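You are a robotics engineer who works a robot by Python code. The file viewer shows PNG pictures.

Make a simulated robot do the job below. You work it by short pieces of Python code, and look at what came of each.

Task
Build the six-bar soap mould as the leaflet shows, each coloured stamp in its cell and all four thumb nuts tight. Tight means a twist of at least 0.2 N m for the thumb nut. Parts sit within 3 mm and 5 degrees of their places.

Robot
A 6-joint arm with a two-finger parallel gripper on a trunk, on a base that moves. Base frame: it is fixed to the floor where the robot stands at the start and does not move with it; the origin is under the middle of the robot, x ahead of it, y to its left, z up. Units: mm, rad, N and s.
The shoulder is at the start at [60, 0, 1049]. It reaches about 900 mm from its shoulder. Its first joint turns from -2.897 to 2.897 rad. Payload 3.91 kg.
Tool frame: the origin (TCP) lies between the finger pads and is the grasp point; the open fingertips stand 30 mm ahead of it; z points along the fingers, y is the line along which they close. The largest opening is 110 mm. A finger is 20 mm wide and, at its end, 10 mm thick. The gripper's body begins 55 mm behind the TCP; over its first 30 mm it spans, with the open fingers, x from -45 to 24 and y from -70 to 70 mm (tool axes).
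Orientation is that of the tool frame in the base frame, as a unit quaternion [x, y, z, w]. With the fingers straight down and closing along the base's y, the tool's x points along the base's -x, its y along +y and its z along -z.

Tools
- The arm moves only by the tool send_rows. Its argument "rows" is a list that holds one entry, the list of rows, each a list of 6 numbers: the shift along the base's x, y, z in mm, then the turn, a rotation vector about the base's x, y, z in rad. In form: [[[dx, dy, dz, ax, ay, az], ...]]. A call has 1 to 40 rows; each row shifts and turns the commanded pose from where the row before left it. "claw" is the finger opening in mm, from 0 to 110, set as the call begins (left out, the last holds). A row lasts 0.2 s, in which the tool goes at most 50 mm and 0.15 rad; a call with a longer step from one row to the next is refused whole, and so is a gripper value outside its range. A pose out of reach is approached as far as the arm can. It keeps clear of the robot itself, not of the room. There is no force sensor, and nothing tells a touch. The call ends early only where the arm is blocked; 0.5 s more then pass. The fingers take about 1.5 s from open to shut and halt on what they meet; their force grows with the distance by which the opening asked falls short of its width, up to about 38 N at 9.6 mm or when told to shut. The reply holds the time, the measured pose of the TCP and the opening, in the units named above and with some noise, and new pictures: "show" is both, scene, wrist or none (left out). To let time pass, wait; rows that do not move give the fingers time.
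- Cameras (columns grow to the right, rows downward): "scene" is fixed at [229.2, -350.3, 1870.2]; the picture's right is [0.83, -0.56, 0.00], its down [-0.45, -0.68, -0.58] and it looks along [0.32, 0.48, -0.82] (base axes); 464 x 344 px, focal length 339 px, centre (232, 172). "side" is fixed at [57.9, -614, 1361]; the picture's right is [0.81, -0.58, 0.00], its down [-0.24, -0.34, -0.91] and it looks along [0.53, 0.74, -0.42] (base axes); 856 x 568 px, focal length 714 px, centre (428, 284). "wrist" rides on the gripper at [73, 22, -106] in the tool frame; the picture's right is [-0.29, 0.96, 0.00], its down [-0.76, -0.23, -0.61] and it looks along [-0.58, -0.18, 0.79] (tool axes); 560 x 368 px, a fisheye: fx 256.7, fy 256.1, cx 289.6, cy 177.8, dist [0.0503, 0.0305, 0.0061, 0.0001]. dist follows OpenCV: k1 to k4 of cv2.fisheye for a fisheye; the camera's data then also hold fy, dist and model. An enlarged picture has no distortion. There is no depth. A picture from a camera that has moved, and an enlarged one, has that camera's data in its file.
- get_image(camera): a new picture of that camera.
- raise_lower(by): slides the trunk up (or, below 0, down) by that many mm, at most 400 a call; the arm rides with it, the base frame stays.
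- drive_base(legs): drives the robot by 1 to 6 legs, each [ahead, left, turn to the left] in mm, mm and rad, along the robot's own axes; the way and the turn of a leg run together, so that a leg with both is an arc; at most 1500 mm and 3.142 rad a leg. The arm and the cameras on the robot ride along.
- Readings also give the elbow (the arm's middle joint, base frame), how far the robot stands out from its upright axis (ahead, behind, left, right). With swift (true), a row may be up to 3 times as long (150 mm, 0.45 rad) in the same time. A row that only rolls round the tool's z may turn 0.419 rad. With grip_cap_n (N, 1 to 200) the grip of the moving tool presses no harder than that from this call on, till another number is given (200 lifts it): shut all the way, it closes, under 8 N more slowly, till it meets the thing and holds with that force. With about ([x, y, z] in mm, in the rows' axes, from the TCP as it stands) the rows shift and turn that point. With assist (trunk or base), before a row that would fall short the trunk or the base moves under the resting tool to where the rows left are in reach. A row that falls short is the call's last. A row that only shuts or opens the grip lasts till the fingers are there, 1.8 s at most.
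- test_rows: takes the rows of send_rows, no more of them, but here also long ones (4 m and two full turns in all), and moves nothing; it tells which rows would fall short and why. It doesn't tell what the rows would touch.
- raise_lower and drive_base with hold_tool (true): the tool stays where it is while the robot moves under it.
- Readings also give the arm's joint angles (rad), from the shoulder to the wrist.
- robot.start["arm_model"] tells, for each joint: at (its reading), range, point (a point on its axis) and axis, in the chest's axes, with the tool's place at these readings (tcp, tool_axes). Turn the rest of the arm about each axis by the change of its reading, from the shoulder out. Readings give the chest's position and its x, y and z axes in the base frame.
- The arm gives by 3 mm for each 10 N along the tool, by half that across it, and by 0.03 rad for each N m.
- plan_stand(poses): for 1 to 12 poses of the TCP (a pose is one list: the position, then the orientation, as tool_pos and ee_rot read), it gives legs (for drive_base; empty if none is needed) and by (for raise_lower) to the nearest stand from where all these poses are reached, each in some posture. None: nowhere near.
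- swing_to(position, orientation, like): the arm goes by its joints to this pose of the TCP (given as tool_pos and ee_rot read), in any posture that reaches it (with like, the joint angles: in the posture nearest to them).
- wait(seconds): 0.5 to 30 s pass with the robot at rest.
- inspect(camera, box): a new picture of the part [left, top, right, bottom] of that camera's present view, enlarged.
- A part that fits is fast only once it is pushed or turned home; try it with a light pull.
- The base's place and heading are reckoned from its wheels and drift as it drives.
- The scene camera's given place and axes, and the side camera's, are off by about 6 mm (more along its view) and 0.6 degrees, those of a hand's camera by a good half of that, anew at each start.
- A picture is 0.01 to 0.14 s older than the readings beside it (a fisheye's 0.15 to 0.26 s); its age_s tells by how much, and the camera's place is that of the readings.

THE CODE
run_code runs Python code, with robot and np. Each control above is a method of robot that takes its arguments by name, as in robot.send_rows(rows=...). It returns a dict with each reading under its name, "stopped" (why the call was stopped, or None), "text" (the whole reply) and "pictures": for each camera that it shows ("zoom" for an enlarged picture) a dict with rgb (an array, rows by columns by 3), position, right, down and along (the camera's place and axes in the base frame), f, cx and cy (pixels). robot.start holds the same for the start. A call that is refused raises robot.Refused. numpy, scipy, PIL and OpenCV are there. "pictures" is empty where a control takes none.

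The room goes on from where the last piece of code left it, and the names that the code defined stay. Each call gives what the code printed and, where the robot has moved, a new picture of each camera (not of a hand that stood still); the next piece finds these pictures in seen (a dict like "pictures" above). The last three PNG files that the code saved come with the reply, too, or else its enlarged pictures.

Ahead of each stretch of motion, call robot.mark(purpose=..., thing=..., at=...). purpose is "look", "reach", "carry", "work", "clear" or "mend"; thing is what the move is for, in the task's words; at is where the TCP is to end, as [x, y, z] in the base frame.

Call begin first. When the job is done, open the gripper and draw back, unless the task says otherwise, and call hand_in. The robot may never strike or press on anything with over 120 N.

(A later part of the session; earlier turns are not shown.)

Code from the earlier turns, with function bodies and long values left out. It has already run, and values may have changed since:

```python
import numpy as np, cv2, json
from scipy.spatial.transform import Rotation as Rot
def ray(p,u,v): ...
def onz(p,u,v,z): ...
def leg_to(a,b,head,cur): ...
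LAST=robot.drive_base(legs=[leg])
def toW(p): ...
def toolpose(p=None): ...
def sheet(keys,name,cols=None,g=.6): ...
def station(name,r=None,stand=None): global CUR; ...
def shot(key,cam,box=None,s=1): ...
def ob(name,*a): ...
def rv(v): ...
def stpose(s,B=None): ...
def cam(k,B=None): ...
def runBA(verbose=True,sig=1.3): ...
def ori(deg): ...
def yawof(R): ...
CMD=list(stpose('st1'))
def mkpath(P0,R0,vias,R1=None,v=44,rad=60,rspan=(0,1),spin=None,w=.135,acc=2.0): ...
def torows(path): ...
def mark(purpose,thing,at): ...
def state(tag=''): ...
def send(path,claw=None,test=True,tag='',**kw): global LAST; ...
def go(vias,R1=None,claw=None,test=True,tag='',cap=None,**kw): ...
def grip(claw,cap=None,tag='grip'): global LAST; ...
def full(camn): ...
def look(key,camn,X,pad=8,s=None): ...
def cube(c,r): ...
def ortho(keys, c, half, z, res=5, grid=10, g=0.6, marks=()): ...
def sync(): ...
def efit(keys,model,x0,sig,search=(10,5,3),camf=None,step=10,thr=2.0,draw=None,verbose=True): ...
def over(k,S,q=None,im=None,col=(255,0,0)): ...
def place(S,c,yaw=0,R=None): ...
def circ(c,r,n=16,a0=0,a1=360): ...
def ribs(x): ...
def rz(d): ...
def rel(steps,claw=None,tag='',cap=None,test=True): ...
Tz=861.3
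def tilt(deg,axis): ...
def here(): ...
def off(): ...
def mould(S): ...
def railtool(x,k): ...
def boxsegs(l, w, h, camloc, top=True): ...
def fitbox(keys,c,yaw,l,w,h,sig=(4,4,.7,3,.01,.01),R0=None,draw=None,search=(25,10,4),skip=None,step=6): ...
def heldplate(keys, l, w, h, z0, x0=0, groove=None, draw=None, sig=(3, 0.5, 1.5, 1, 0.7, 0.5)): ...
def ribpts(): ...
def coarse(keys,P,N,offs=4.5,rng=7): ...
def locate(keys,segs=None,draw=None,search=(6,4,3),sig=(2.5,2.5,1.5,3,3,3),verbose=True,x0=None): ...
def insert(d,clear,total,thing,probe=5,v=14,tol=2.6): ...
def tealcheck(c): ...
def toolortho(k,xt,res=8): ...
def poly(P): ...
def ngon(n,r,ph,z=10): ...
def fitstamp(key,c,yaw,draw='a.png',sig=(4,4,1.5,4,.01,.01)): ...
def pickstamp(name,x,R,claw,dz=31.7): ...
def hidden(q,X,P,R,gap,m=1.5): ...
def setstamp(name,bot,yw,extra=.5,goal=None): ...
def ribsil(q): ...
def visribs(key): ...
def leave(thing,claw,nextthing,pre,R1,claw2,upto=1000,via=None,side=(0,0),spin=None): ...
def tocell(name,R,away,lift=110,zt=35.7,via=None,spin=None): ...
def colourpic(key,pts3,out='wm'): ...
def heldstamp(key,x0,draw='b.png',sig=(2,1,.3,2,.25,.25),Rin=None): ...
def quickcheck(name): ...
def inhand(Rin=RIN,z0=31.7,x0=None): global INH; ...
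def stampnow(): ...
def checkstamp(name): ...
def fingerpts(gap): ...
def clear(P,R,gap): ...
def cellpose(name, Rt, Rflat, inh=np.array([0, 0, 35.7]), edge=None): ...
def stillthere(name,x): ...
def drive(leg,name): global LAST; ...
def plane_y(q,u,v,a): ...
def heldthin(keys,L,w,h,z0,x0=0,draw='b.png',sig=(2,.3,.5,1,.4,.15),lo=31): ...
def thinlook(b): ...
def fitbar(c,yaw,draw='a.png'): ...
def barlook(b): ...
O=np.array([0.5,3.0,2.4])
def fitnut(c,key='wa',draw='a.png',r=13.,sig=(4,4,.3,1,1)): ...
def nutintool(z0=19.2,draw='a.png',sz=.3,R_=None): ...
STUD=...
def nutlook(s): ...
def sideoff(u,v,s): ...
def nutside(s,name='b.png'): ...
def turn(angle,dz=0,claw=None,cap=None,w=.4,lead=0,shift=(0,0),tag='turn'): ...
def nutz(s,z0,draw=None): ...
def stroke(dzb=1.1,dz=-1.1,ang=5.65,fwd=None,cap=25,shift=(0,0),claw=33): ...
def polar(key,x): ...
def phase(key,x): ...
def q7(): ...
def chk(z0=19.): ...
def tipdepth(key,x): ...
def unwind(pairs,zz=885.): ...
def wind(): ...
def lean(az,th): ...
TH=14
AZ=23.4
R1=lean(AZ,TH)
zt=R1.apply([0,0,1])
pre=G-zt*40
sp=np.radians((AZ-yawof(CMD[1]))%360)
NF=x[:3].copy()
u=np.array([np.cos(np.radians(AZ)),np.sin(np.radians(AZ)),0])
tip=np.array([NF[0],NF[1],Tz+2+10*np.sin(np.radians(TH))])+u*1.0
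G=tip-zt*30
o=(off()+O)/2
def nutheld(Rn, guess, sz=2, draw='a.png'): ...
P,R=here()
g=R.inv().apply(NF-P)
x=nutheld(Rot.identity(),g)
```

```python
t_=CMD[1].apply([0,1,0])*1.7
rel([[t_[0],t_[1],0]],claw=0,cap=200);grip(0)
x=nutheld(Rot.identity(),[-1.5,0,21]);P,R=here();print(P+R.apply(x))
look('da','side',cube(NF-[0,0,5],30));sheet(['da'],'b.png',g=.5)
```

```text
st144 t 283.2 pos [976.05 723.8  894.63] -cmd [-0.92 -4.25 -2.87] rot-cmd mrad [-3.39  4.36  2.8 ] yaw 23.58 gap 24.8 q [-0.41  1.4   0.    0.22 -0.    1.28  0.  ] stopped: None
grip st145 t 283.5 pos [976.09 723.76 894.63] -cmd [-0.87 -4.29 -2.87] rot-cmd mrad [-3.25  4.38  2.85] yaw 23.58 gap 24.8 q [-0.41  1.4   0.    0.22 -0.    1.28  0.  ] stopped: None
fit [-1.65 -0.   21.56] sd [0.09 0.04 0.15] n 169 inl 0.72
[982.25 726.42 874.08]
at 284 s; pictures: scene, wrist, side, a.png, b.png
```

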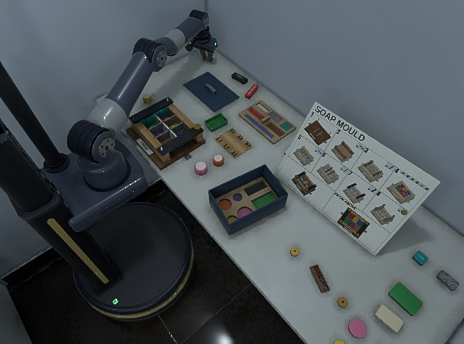

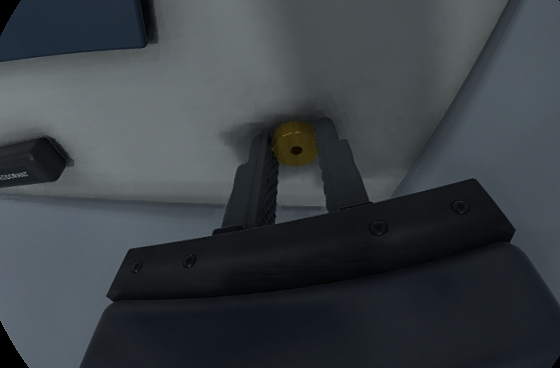

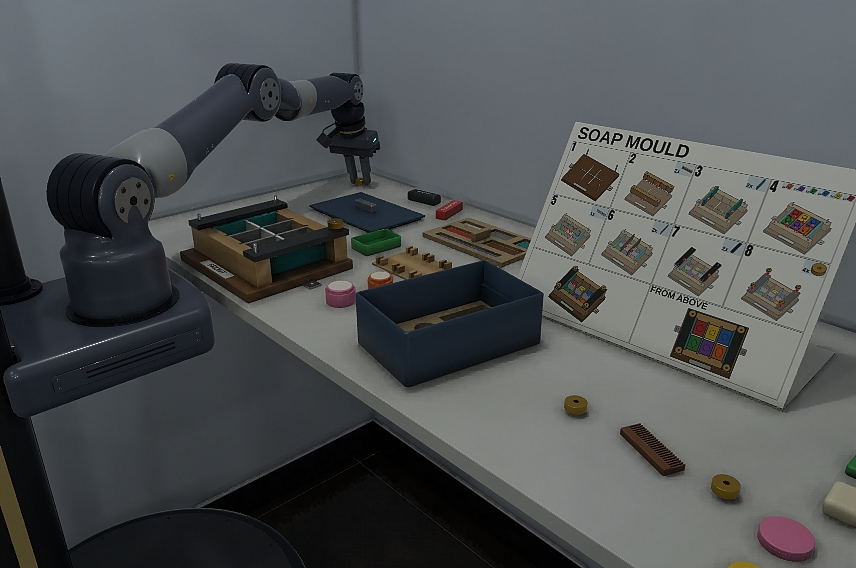

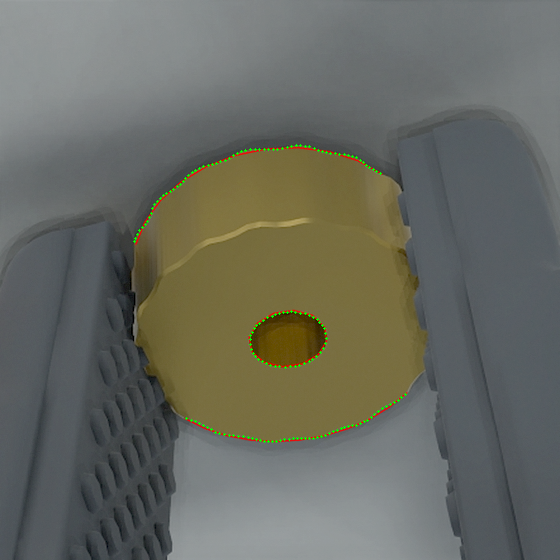

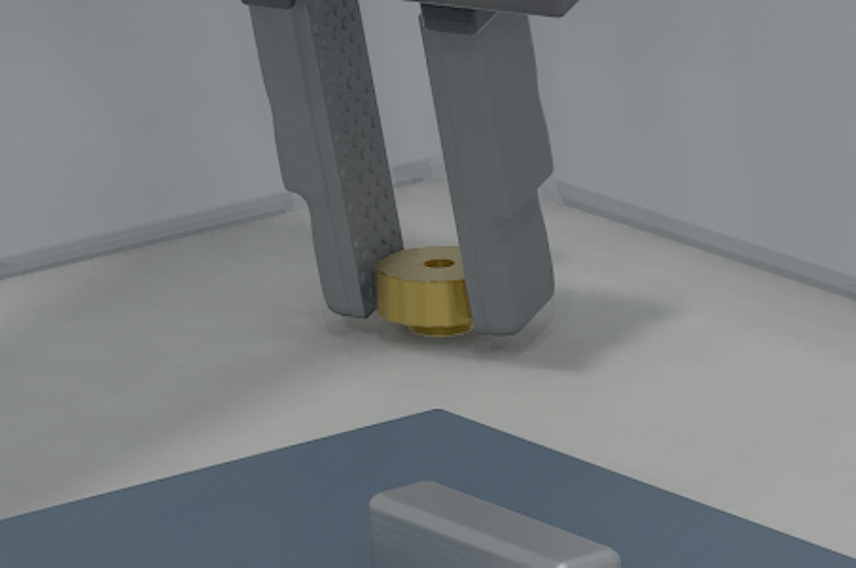

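```python
nx=x.copy();R2=rz(-2)*CMD[1];S_=STUD['BL'];print(S_)
H=np.r_[S_[:2],947.4+4+13]-R2.apply(nx);O2=np.array([.3,3.4,2.8])
mark('carry','thumb nut (far one) to the back-left stud',H)
go([CMD[0]+[-14,-6,50],H+O2+[60,30,45],H+O2+[0,0,32],H+O2],R2,rad=40,rspan=(.2,.8),acc=3.)
LAST=robot.wait(seconds=.5);state('hover')
x=nutheld(Rot.identity(),nx,draw=None);P,R=here();print(P+R.apply(x))
shot('wa','wrist',[245,70,345,185]);look('da','side',cube(S_+[0,0,5],18));look('sa','scene',cube(S_+[0,0,5],18))
sheet(['wa'],'a.png',g=.5);sheet(['da'],'b.png',g=.5);sheet(['sa'],'c.png',g=.5)
```

```text
[647.65 546.   947.4 ]
 st146 t 287.2 pos [639.09 545.18 984.97] -cmd [-2.51 -1.74 -2.75] rot-cmd mrad [-1.5   3.75  5.78] yaw 21.73 gap 24.8 q [-0.32  0.24  0.    1.97  0.02  0.69 -0.08] stopped: None
hover st147 t 287.7 pos [638.93 545.1  985.07] -cmd [-2.68 -1.81 -2.65] rot-cmd mrad [-1.45  3.79  5.78] yaw 21.73 gap 24.8 q [-0.32  0.24  0.    1.97  0.02  0.69 -0.08] stopped: None
fit [-1.61  0.01 21.54] sd [0.09 0.04 0.15] n 167 inl 0.71
[645.14 547.59 964.54]
at 288 s; pictures: scene, wrist, side, a.png, b.png, c.png
```

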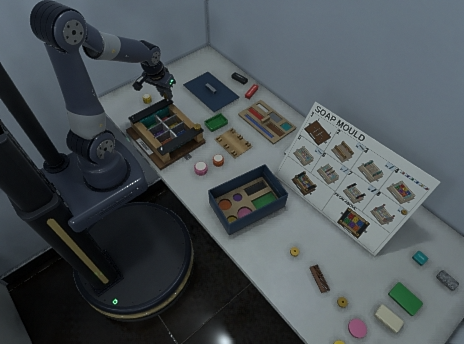

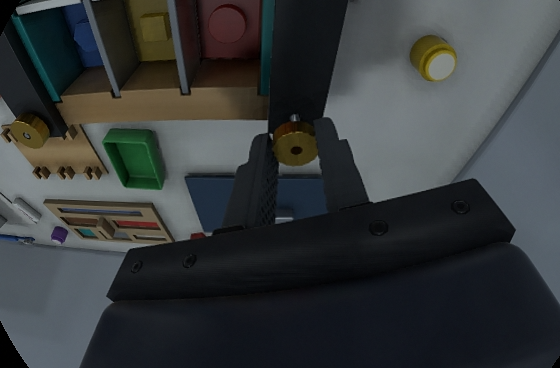

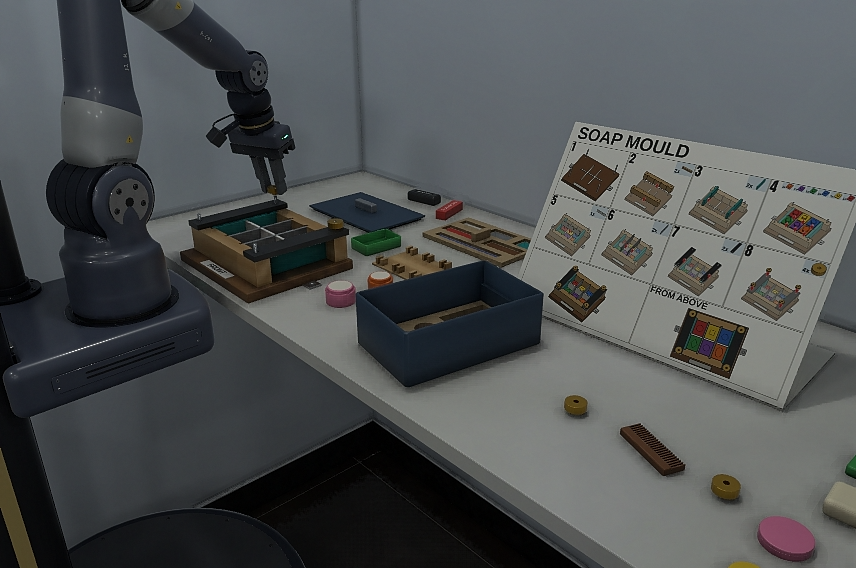

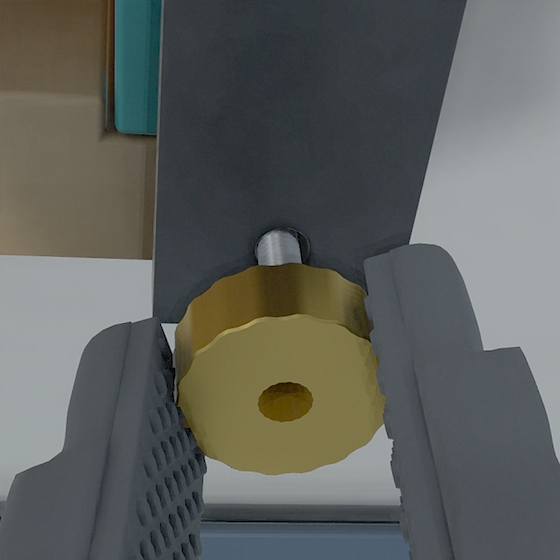

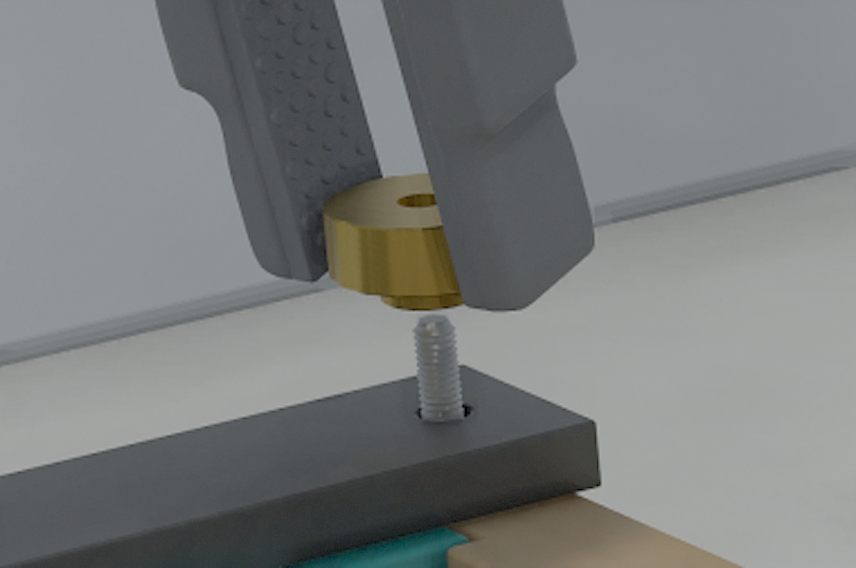

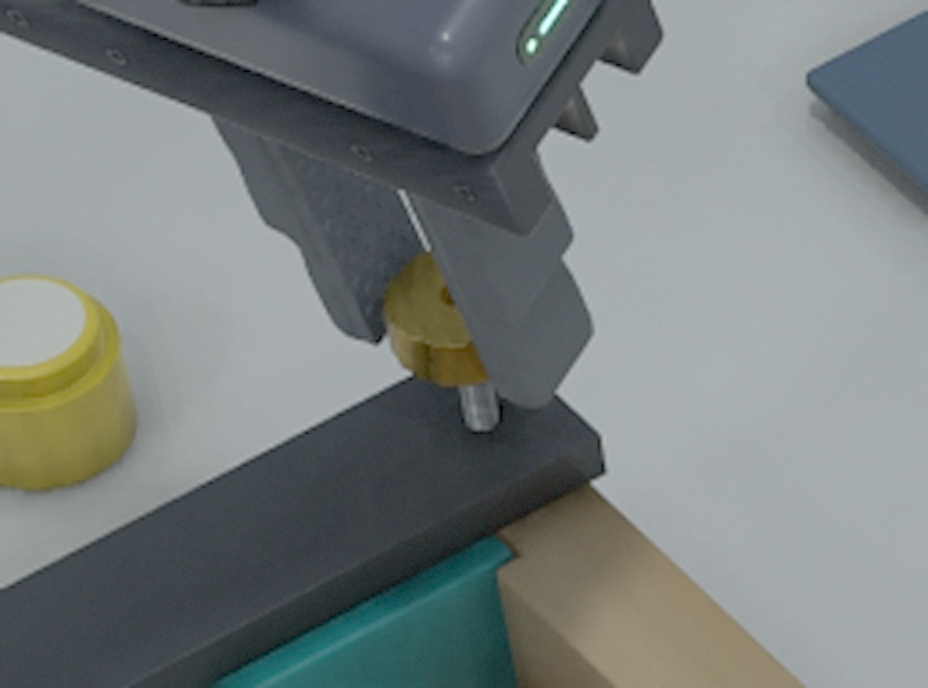

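```python
def azof(key,u,v):
    o,d=ray(cam(key),u,v);return np.arctan2(d[1],d[0])
def nutoffset(S_,obs):
    # obs: (picture, nut axis pixel, stud axis pixel) -> nut minus stud, horizontally
    A=[];b=[]
    for k,pn,ps in obs:
        a0=azof(k,*ps);a1=azof(k,*pn);D=np.linalg.norm((S_-cam(k)['position'])[:2])
        A.append([-np.sin(a0),np.cos(a0)]);b.append(D*((a1-a0+np.pi)%(2*np.pi)-np.pi));print(k,'az %.0f lateral %.2f'%(np.degrees(a0),b[-1]))
    return np.linalg.lstsq(np.array(A),np.array(b),rcond=None)[0]
d=nutoffset(S_,[('da',(421,201),(433.5,322)),('wa',(286,402),(279,250))]);print(d)
d2=nutoffset(S_,[('da',(421,201),(442,412))]);
print('stud base by wrist',onz(cam('wa'),278.5,246,933.7),'nut',P+R.apply(x))
print('side: nut top',onz(cam('da'),421,201,964.5),'tip',onz(cam('da'),433.5,320,947.4))
```

```text
da az 60 lateral 0.11
wa az 12 lateral -1.50
[-1.14 -1.77]
da az 60 lateral 0.08
stud base by wrist [645.37 549.29 933.7 ] nut [645.14 547.59 964.54]
side: nut top [647.46 546.02 964.5 ] tip [647.17 545.25 947.4 ]
at 288 s; pictures: none, as the robot has not moved
```

```python
mark('carry','thumb nut (far one) onto the back-left stud',here()[0]+[.9,1.7,-13])
rel([[.9,1.7,-1],[0,0,-1.5],[0,0,-2.5],[0,0,-2],[0,0,-1],[0,0,0]])
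x=nutheld(Rot.identity(),nx,draw=None);P,R=here();print(P+R.apply(x))
shot('wa','wrist',[245,70,345,185]);look('da','side',cube(S_+[0,0,5],18))
sheet(['wa'],'a.png',g=.5);nutside('BL','b.png')
```

```text
st148 t 289.0 pos [641.03 545.99 978.12] -cmd [-1.47 -2.62 -1.61] rot-cmd mrad [-1.21  3.36  5.92] yaw 21.74 gap 24.8 q [-0.32  0.26  0.    1.98  0.02  0.66 -0.07] stopped: None
fit [-1.6   0.02 21.51] sd [0.09 0.04 0.15] n 167 inl 0.74
[647.23 548.49 957.61]
at 289 s; pictures: scene, wrist, side, a.png, b.png
```

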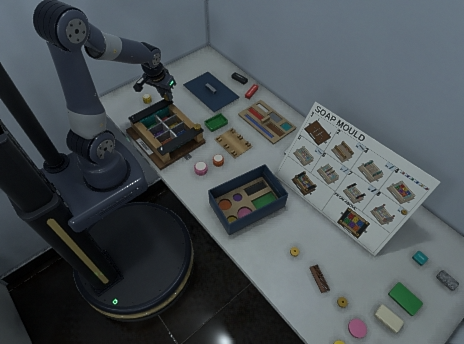

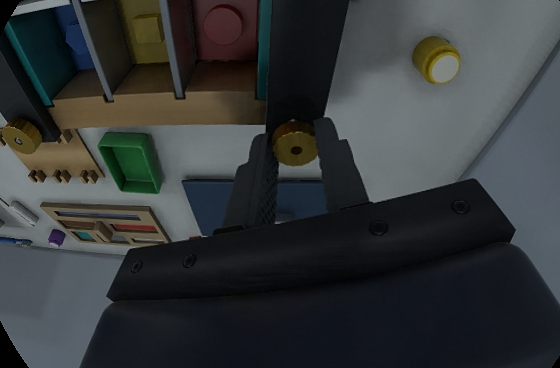

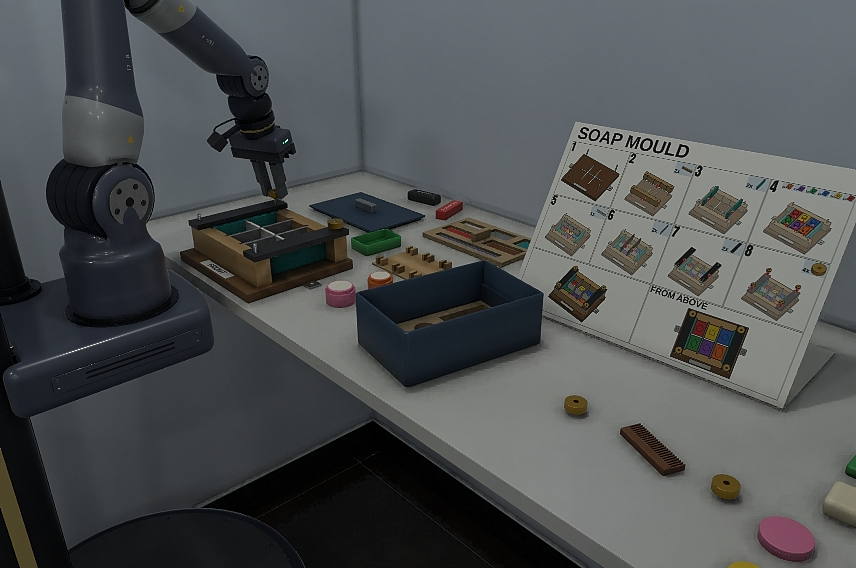

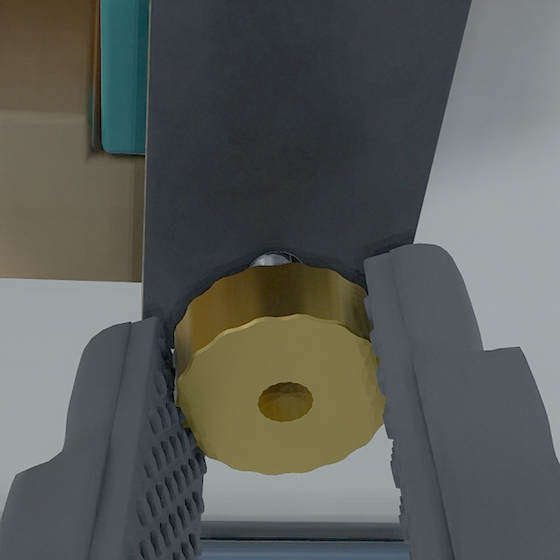

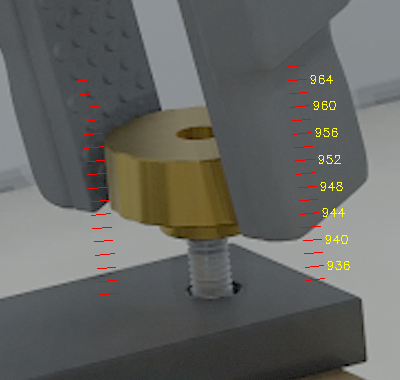

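```python
rel([[0,0,-1.5],[0,0,-2],[0,0,-2],[0,0,-1],[0,0,0]])
x=nutheld(Rot.identity(),nx,draw=None);P,R=here();print(P+R.apply(x))
sheet(['wa'],'a.png',g=.5);nutside('BL','b.png')
```

```text
st149 t 290.1 pos [641.42 545.08 971.11] -cmd [-1.08 -3.54 -2.12] rot-cmd mrad [-2.43  4.44  4.23] yaw 21.65 gap 24.8 q [-0.32  0.28  0.    1.98  0.02  0.64 -0.08] stopped: None
fit [-1.58  0.01 21.6 ] sd [0.09 0.04 0.15] n 168 inl 0.71
[647.61 547.52 950.5 ]
at 290 s; pictures: scene, wrist, side, a.png, b.png
```

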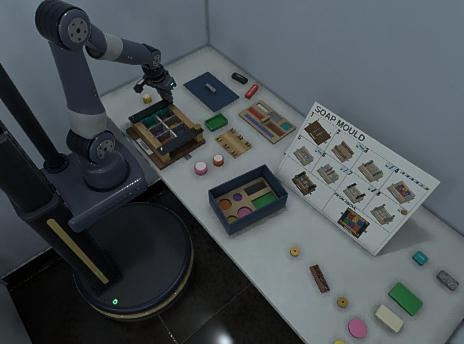

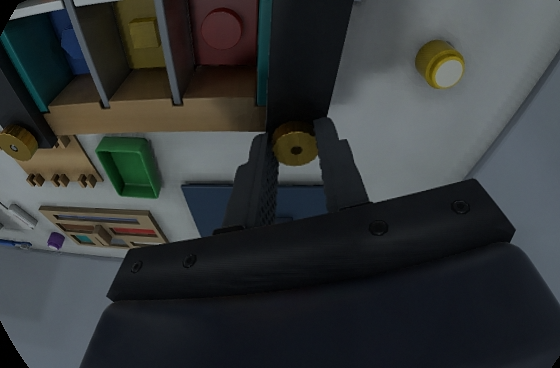

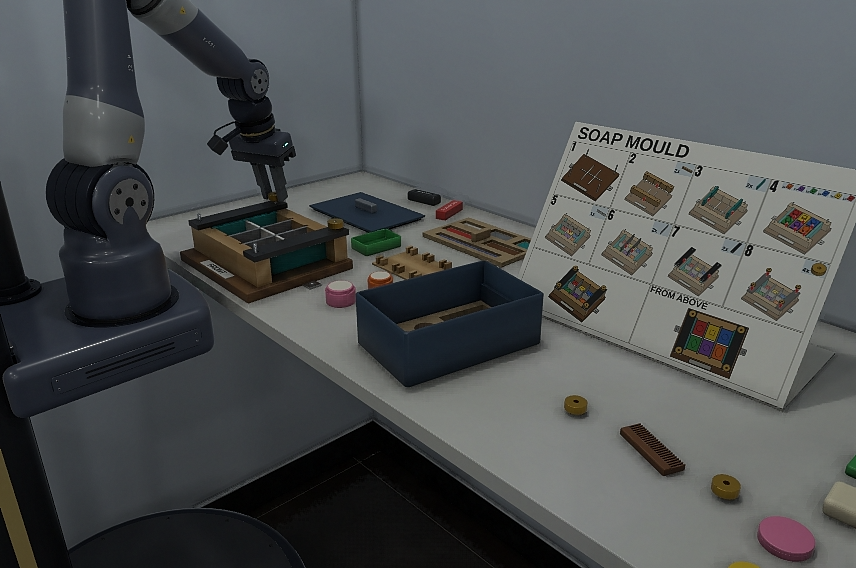

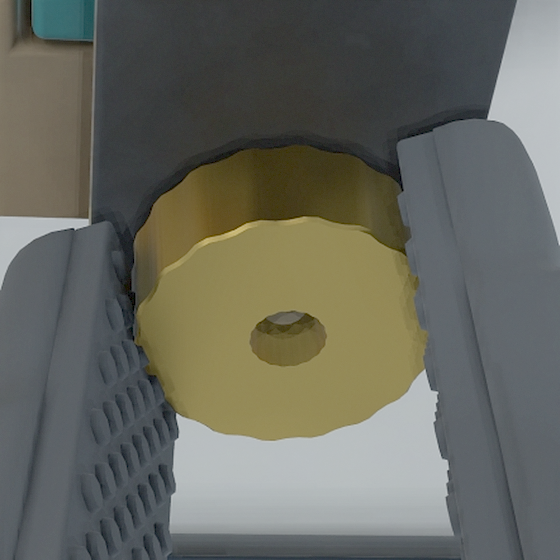

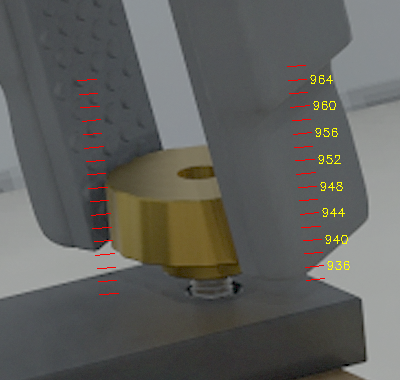

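```python
top=CMD[0]+CMD[1].apply(x);c=top-[0,0,4.5];l0=CMD[1].inv().apply(c-CMD[0]);l1=np.array([0,0,4.5+18.3]);print(top,l0)
az0=AZ-2;q=LAST['joint angles'];azE=np.degrees(-q[0]+2.88)
mark('work','thumb nut (back left)',top+[0,0,18.3]-O)
path=[tuple(CMD),tuple(CMD)]
for f,g in zip([.15,.45,.78,1.],[2,8,15,23]):
    R_=lean(az0+g,TH*(1-f));path.append((c-R_.apply(l0+(l1-l0)*f),R_))
rest=np.radians(azE-az0-23);n=int(np.ceil(rest/.4+1));wt=np.ones(n);wt[0]=.7;wt[-1]=.5;wt/=wt.sum()
for f in wt: path.append((path[-1][0],Rot.from_rotvec([0,0,rest*f])*path[-1][1]))
print([round(np.linalg.norm(r[3:]),3) for r in torows(path)])
send(path,claw=37)
x=nutintool(18.,sz=2);P,R=here();print(P,P+R.apply(x),R.apply([x[0],x[1],0]));nutside('BL','b.png')
```

```text
[648.79 551.08 952.65] [-0.49  0.01 25.96]
[np.float64(0.0), np.float64(0.051), np.float64(0.128), np.float64(0.146), np.float64(0.15), np.float64(0.236), np.float64(0.337), np.float64(0.337), np.float64(0.337), np.float64(0.337), np.float64(0.337), np.float64(0.337), np.float64(0.168)]
 st150 t 293.4 pos [647.91 547.74 968.28] -cmd [-0.89 -3.34 -2.66] rot-cmd mrad [-3.68 -1.86  3.01] yaw -176.54 gap 36.9 q [-0.33  0.39  0.    1.81 -0.    0.94 -2.87] stopped: None
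fit [-1.1  -0.01 17.25] sd [0.07 0.03 0.12] n 225 inl 0.71
[647.91 547.74 968.28] [646.84 547.63 951.04] [-1.1  -0.05 -0.  ]
at 293 s; pictures: scene, wrist, side, a.png, b.png
```

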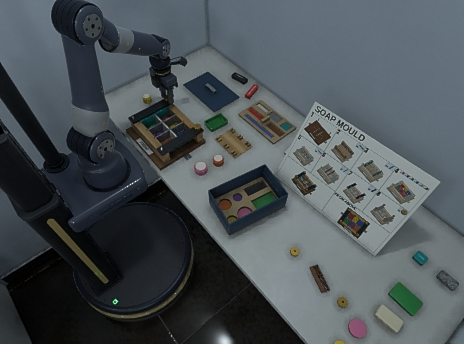

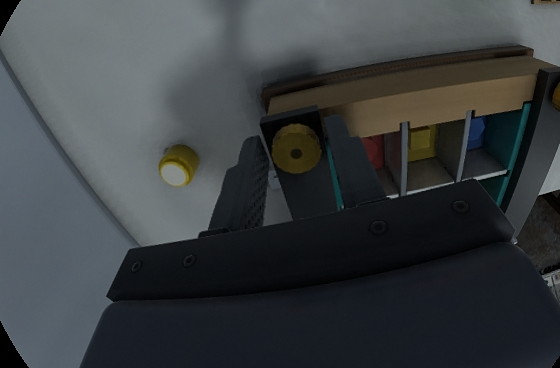

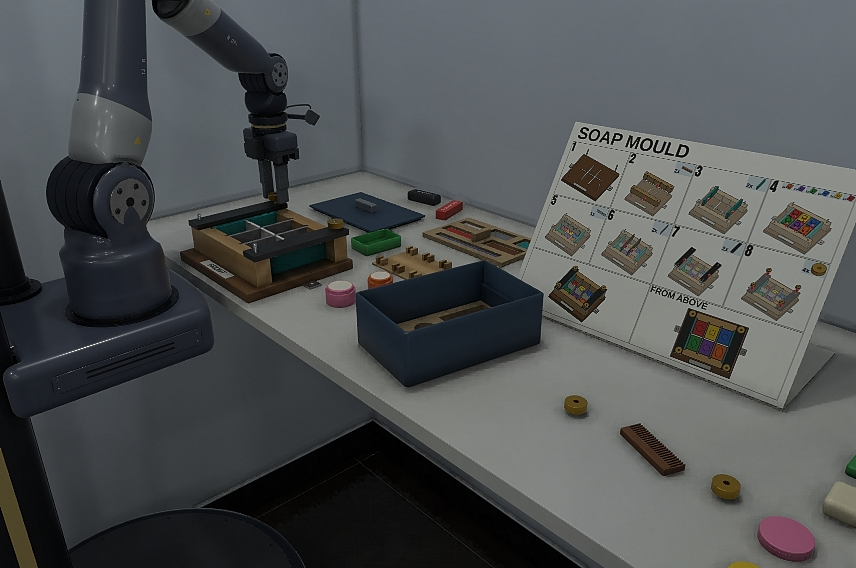

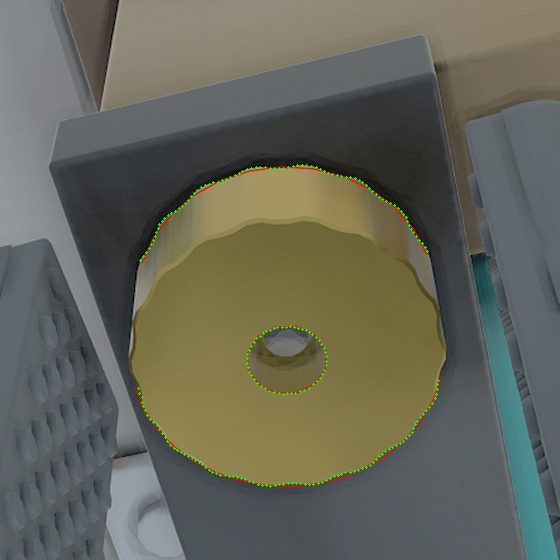

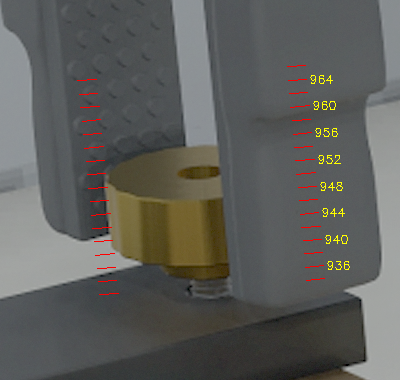

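```python
mark('work','thumb nut (back left)',here()[0]+[-1,0,-2])
rel([[-.8,0,0]],claw=0,cap=200)
nutz('BL',950.8)
def rep(s,z0=18.):
    x=nutintool(z0,sz=2,draw=None);P,R=here();print('   nut',P+R.apply(x),'phase',phase('wa',x),'tip depth',tipdepth('wa',x),'wind',wind());return x
turn(-5.75,-.9);x=rep('BL');nutz('BL',950)
turn(5.75,.6,claw=33,lead=1);grip(0);turn(-5.75,-.9);x=rep('BL');nutz('BL',949)
sheet(['wa'],'a.png',g=.5);nutside('BL','b.png')
```

```text
st151 t 294.2 pos [648.11 547.31 967.69] -cmd [ 0.11 -3.77 -3.25] rot-cmd mrad [-4.75 -2.16  1.27] yaw -176.64 gap 25.8 q [-0.33  0.4   0.    1.81 -0.    0.94 -2.87] stopped: None
nut top 950.87, gap to bar 3.17
turn st152 t 297.8 pos [646.93 547.4  967.11] -cmd [-1.06 -3.69 -2.94] rot-cmd mrad [ 0.06 -2.8  -3.6 ] yaw -146.37 gap 25.8 q [-0.33  0.4   0.    1.81  0.    0.93  2.88] stopped: None
fit [-0.58  0.06 17.35] sd [0.08 0.03 0.14] n 188 inl 0.71
   nut [646.53 547.03 949.76] phase (5.5, 0.22) tip depth (2.82, 1199) wind (np.float64(-2.1), np.float64(-3.5))
nut top 950.12, gap to bar 2.42
turn st153 t 301.8 pos [647.02 547.96 966.85] -cmd [-0.97 -3.12 -3.79] rot-cmd mrad [-8.06 -3.14 -0.14] yaw -176.72 gap 32.7 q [-0.33  0.4   0.    1.81 -0.01  0.94 -2.86] stopped: None
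grip st154 t 303.0 pos [646.78 548.21 966.47] -cmd [-1.21 -2.87 -4.18] rot-cmd mrad [-8.04 -1.96 -0.42] yaw -176.73 gap 25.8 q [-0.33  0.4   0.    1.81 -0.01  0.93 -2.86] stopped: None
turn st155 t 306.7 pos [647.63 546.98 966.08] -cmd [-0.37 -4.1  -3.66] rot-cmd mrad [-1.92 -5.35  1.  ] yaw -146.10 gap 25.8 q [-0.33  0.4   0.    1.81 -0.    0.92  2.88] stopped: None
fit [ 0.55  0.07 16.67] sd [0.08 0.03 0.13] n 190 inl 0.72
   nut [648.21 547.2  949.41] phase (14.5, 0.18) tip depth (2.17, 1549) wind (np.float64(1.9), np.float64(0.9))
nut top 949.20, gap to bar 1.50
at 307 s; pictures: scene, wrist, side, a.png, b.png
```

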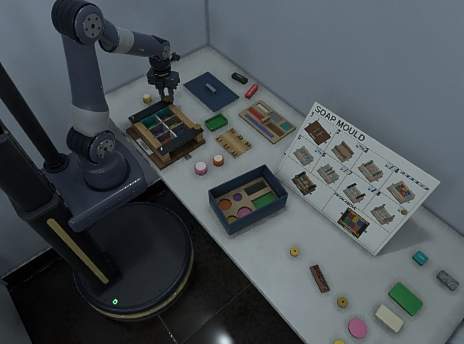

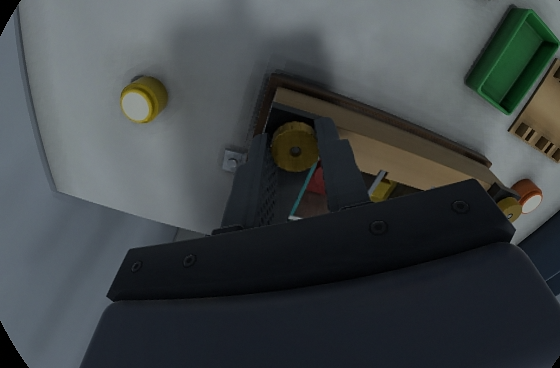

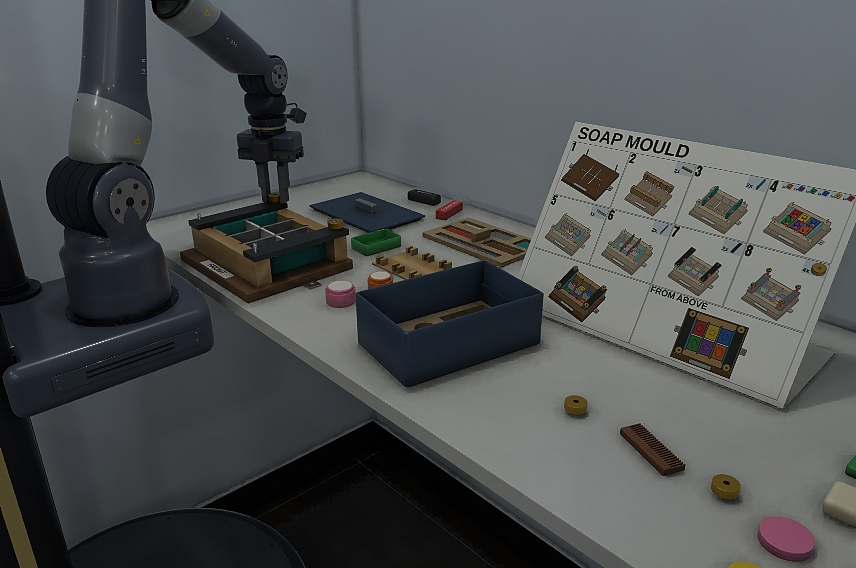

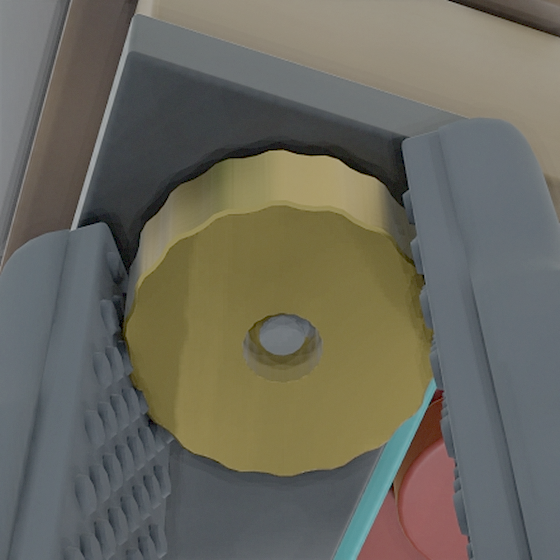

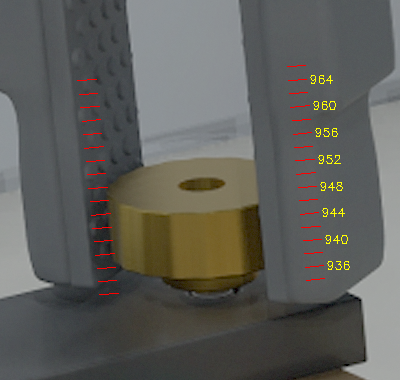

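```python
mark('work','thumb nut (back left)',here()[0])
turn(5.75,1.3,claw=33,lead=1);grip(0);turn(-5.75,-.9);x=rep('BL');nutz('BL',948.3)
turn(5.75,.8,claw=33,lead=1);grip(0);turn(-5.75,-.9);x=rep('BL');nutz('BL',947.4)
sheet(['wa'],'a.png',g=.5);nutside('BL','b.png')
```

```text
turn st156 t 310.7 pos [648.13 545.47 966.25] -cmd [ 0.13 -5.61 -4.8 ] rot-cmd mrad [-5.24  5.14  6.09] yaw -176.36 gap 32.9 q [-0.33  0.4   0.    1.8  -0.    0.94 -2.88] stopped: None
grip st157 t 311.3 pos [647.56 547.44 964.99] -cmd [-0.43 -3.64 -6.06] rot-cmd mrad [ 2.53 -0.11  0.75] yaw -176.67 gap 25.4 q [-0.33  0.4   0.    1.81  0.01  0.93 -2.88] stopped: None
turn st158 t 314.9 pos [648.22 548.65 965.54] -cmd [ 0.23 -2.43 -4.61] rot-cmd mrad [-1.44 -1.34 -4.92] yaw -146.44 gap 25.2 q [-0.33  0.4   0.    1.81  0.    0.93  2.88] stopped: None
fit [-0.57  0.03 17.17] sd [0.08 0.03 0.14] n 189 inl 0.72
   nut [647.78 548.28 948.37] phase (5.0, 0.16) tip depth (1.5, 1671) wind (np.float64(-4.1), np.float64(-5.4))
nut top 948.25, gap to bar 0.55
turn st159 t 319.0 pos [647.92 546.65 966.21] -cmd [-0.07 -4.43 -4.74] rot-cmd mrad [-5.05 -1.24  4.03] yaw -176.48 gap 33.2 q [-0.33  0.4   0.    1.81 -0.    0.93 -2.88] stopped: None
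grip st160 t 319.6 pos [648.58 547.29 966.1 ] -cmd [ 0.59 -3.8  -4.85] rot-cmd mrad [-2.05 -0.98 -2.38] yaw -176.85 gap 24.9 q [-0.33  0.4   0.    1.81 -0.    0.93 -2.87] stopped: None
turn st161 t 323.2 pos [647.98 546.73 964.91] -cmd [-0.02 -4.35 -5.14] rot-cmd mrad [-3.97 -3.85  7.21] yaw -145.75 gap 24.9 q [-0.33  0.4   0.    1.81 -0.    0.93  2.87] stopped: None
fit [-0.14  0.06 18.16] sd [0.08 0.03 0.14] n 187 inl 0.72
   nut [647.97 546.53 946.75] phase (15.2, 0.19) tip depth (0.41, 1528) wind (np.float64(4.9), np.float64(7.3))
nut top 947.28, gap to bar -0.42
at 323 s; pictures: scene, wrist, side, a.png, b.png
```

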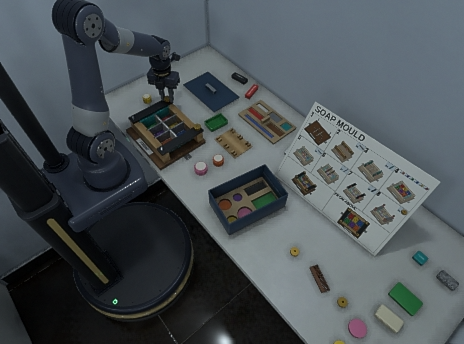

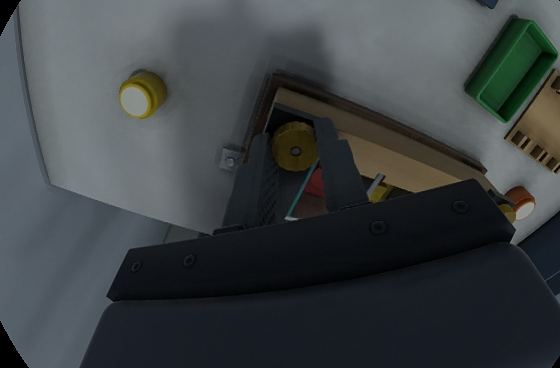

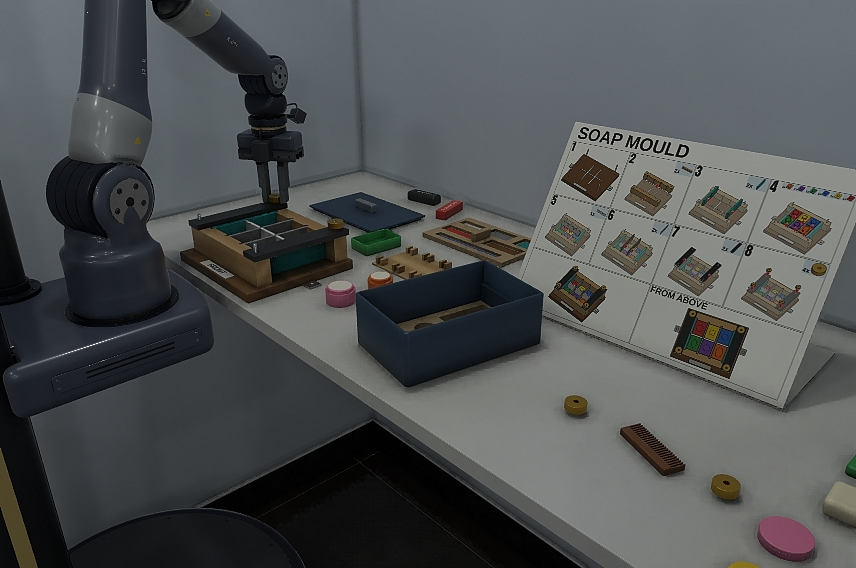

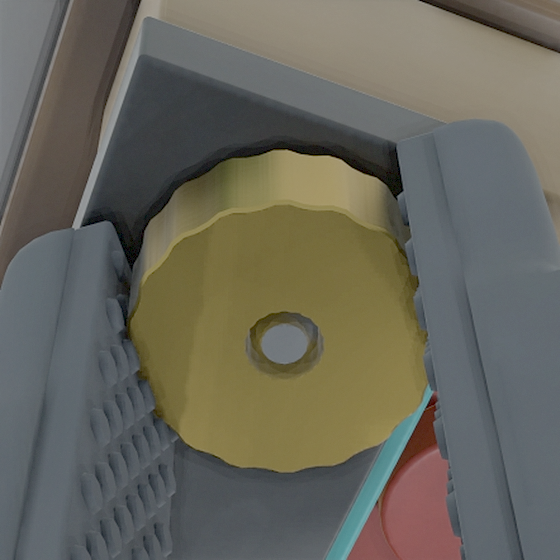

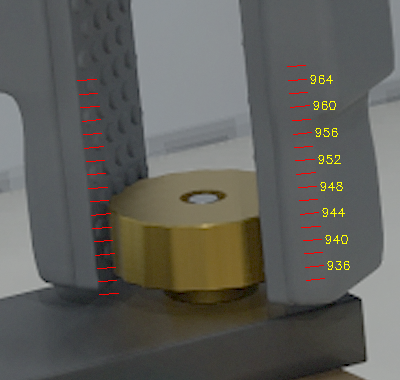

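```python
mark('work','thumb nut (back left)',here()[0]+[0,0,1])
turn(5.75,1.8,claw=33,lead=1);grip(0);x=rep('BL',19)
turn(-4.4,-.6);x=rep('BL',19)
turn(-.45,0,w=.2);x=rep('BL',19)
sheet(['wa'],'a.png',g=.5);nutz('BL',946.8)
```

```text
turn st162 t 327.5 pos [647.   546.38 966.45] -cmd [-0.99 -4.71 -5.39] rot-cmd mrad [-4.6  -2.74  1.05] yaw -176.65 gap 32.8 q [-0.33  0.39  0.    1.81 -0.    0.93 -2.87] stopped: None
grip st163 t 328.3 pos [646.73 546.55 967.37] -cmd [-1.26 -4.54 -4.48] rot-cmd mrad [-3.16 -2.98  1.1 ] yaw -176.65 gap 25.3 q [-0.33  0.39  0.    1.81 -0.    0.93 -2.87] stopped: None
fit [ 0.72  0.02 19.98] sd [0.08 0.03 0.14] n 187 inl 0.75
   nut [647.51 546.5  947.39] phase (4.4, 0.18) tip depth (0.47, 1604) wind (np.float64(0.9), np.float64(1.7))
turn st164 t 331.2 pos [648.37 547.03 965.61] -cmd [ 0.38 -4.05 -5.64] rot-cmd mrad [-0.7  -3.79  5.88] yaw -68.48 gap 25.6 q [-0.33  0.4   0.    1.81 -0.    0.93  1.52] stopped: None
fit [ 1.36  0.11 19.33] sd [0.08 0.03 0.15] n 187 inl 0.69
   nut [648.05 548.32 946.27] phase (17.2, 0.13) tip depth (-0.21, 1456) wind (np.float64(7.9), np.float64(6.1))
turn st165 t 332.3 pos [648.16 547.19 965.79] -cmd [ 0.16 -3.89 -5.46] rot-cmd mrad [ 2.51 -0.63 11.38] yaw -93.94 gap 24.8 q [-0.32  0.4   0.    1.81  0.    0.93  1.96] stopped: None
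fit [ 1.17 -0.03 19.12] sd [0.08 0.03 0.14] n 187 inl 0.72
   nut [648.22 548.41 946.67] phase (12.6, 0.16) tip depth (-0.19, 1444) wind (np.float64(12.9), np.float64(12.6))
nut top 946.94, gap to bar -0.76
at 332 s; pictures: scene, wrist, side, a.png
```

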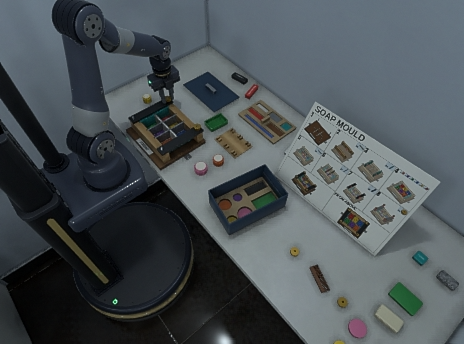

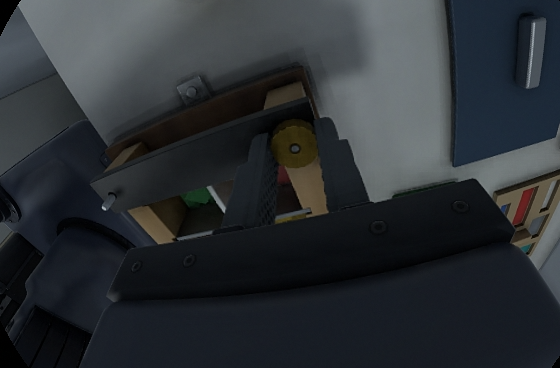

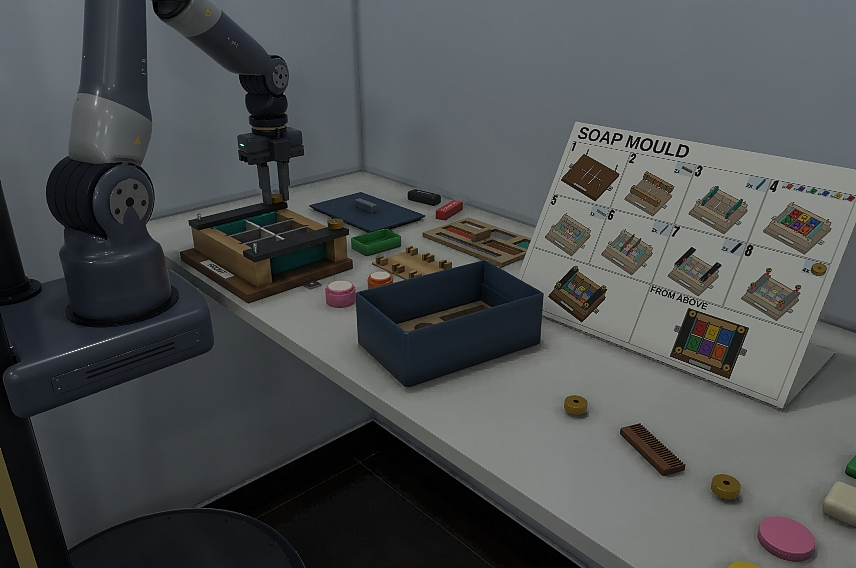

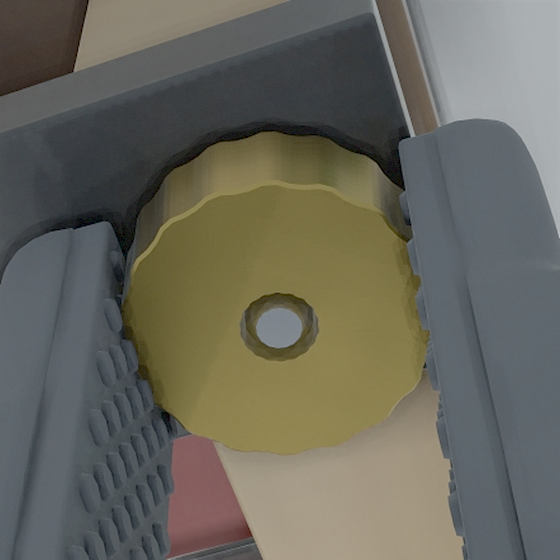

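```python
turn(-.35,0,w=.15);x=rep('BL',19)
for k,c in(('1',[600,-201,874.3]),('2',[594,-394,874.3])):
    look('da'+k,'side',cube(np.array(c)-[0,0,5],30));look('sa'+k,'scene',cube(np.array(c)-[0,0,5],30))
sheet(['da1','da2'],'a.png',g=.6);sheet(['sa1','sa2'],'b.png',g=.6)
print(LAST['text'])
```

```text
turn st166 t 333.4 pos [647.06 547.67 965.39] -cmd [-0.93 -3.42 -5.86] rot-cmd mrad [-0.59 -1.43  4.12] yaw -114.41 gap 25.9 q [-0.33  0.4   0.    1.81 -0.    0.93  2.32] stopped: None
fit [ 0.57  0.07 18.9 ] sd [0.08 0.03 0.14] n 187 inl 0.70
   nut [647.39 548.14 946.49] phase (11.2, 0.17) tip depth (-0.23, 1423) wind (np.float64(4.9), np.float64(4.9))
clock: 333.4
tool_pos: [577.9, 621.6, 965.6]
ee_rot: [0.807, 0.59, 0.0, 0.0]
finger_gap: 25.9
joint angles: [-0.328, 0.4, 0.0, 1.812, -0.002, 0.929, 2.323]
elbow: [352.9, 512.7, 1395.3]
joints allow a turn about the tool's z of: [0.698, -5.236]
trunk travel left (down, up): [-488.0, 102.0]
robot x, y, heading: [185.5, 452.7, 0.116]
stands out: [481.0, 296.0, 296.0, 296.0]
chest position: [188.5, 457.8, 1048.2]
chest axes: [[0.9933, 0.1155, -0.0002], [-0.1155, 0.9933, -0.0007], [0.0001, 0.0008, 1.0]]
at 333 s; pictures: scene, wrist, side, a.png, b.png
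```

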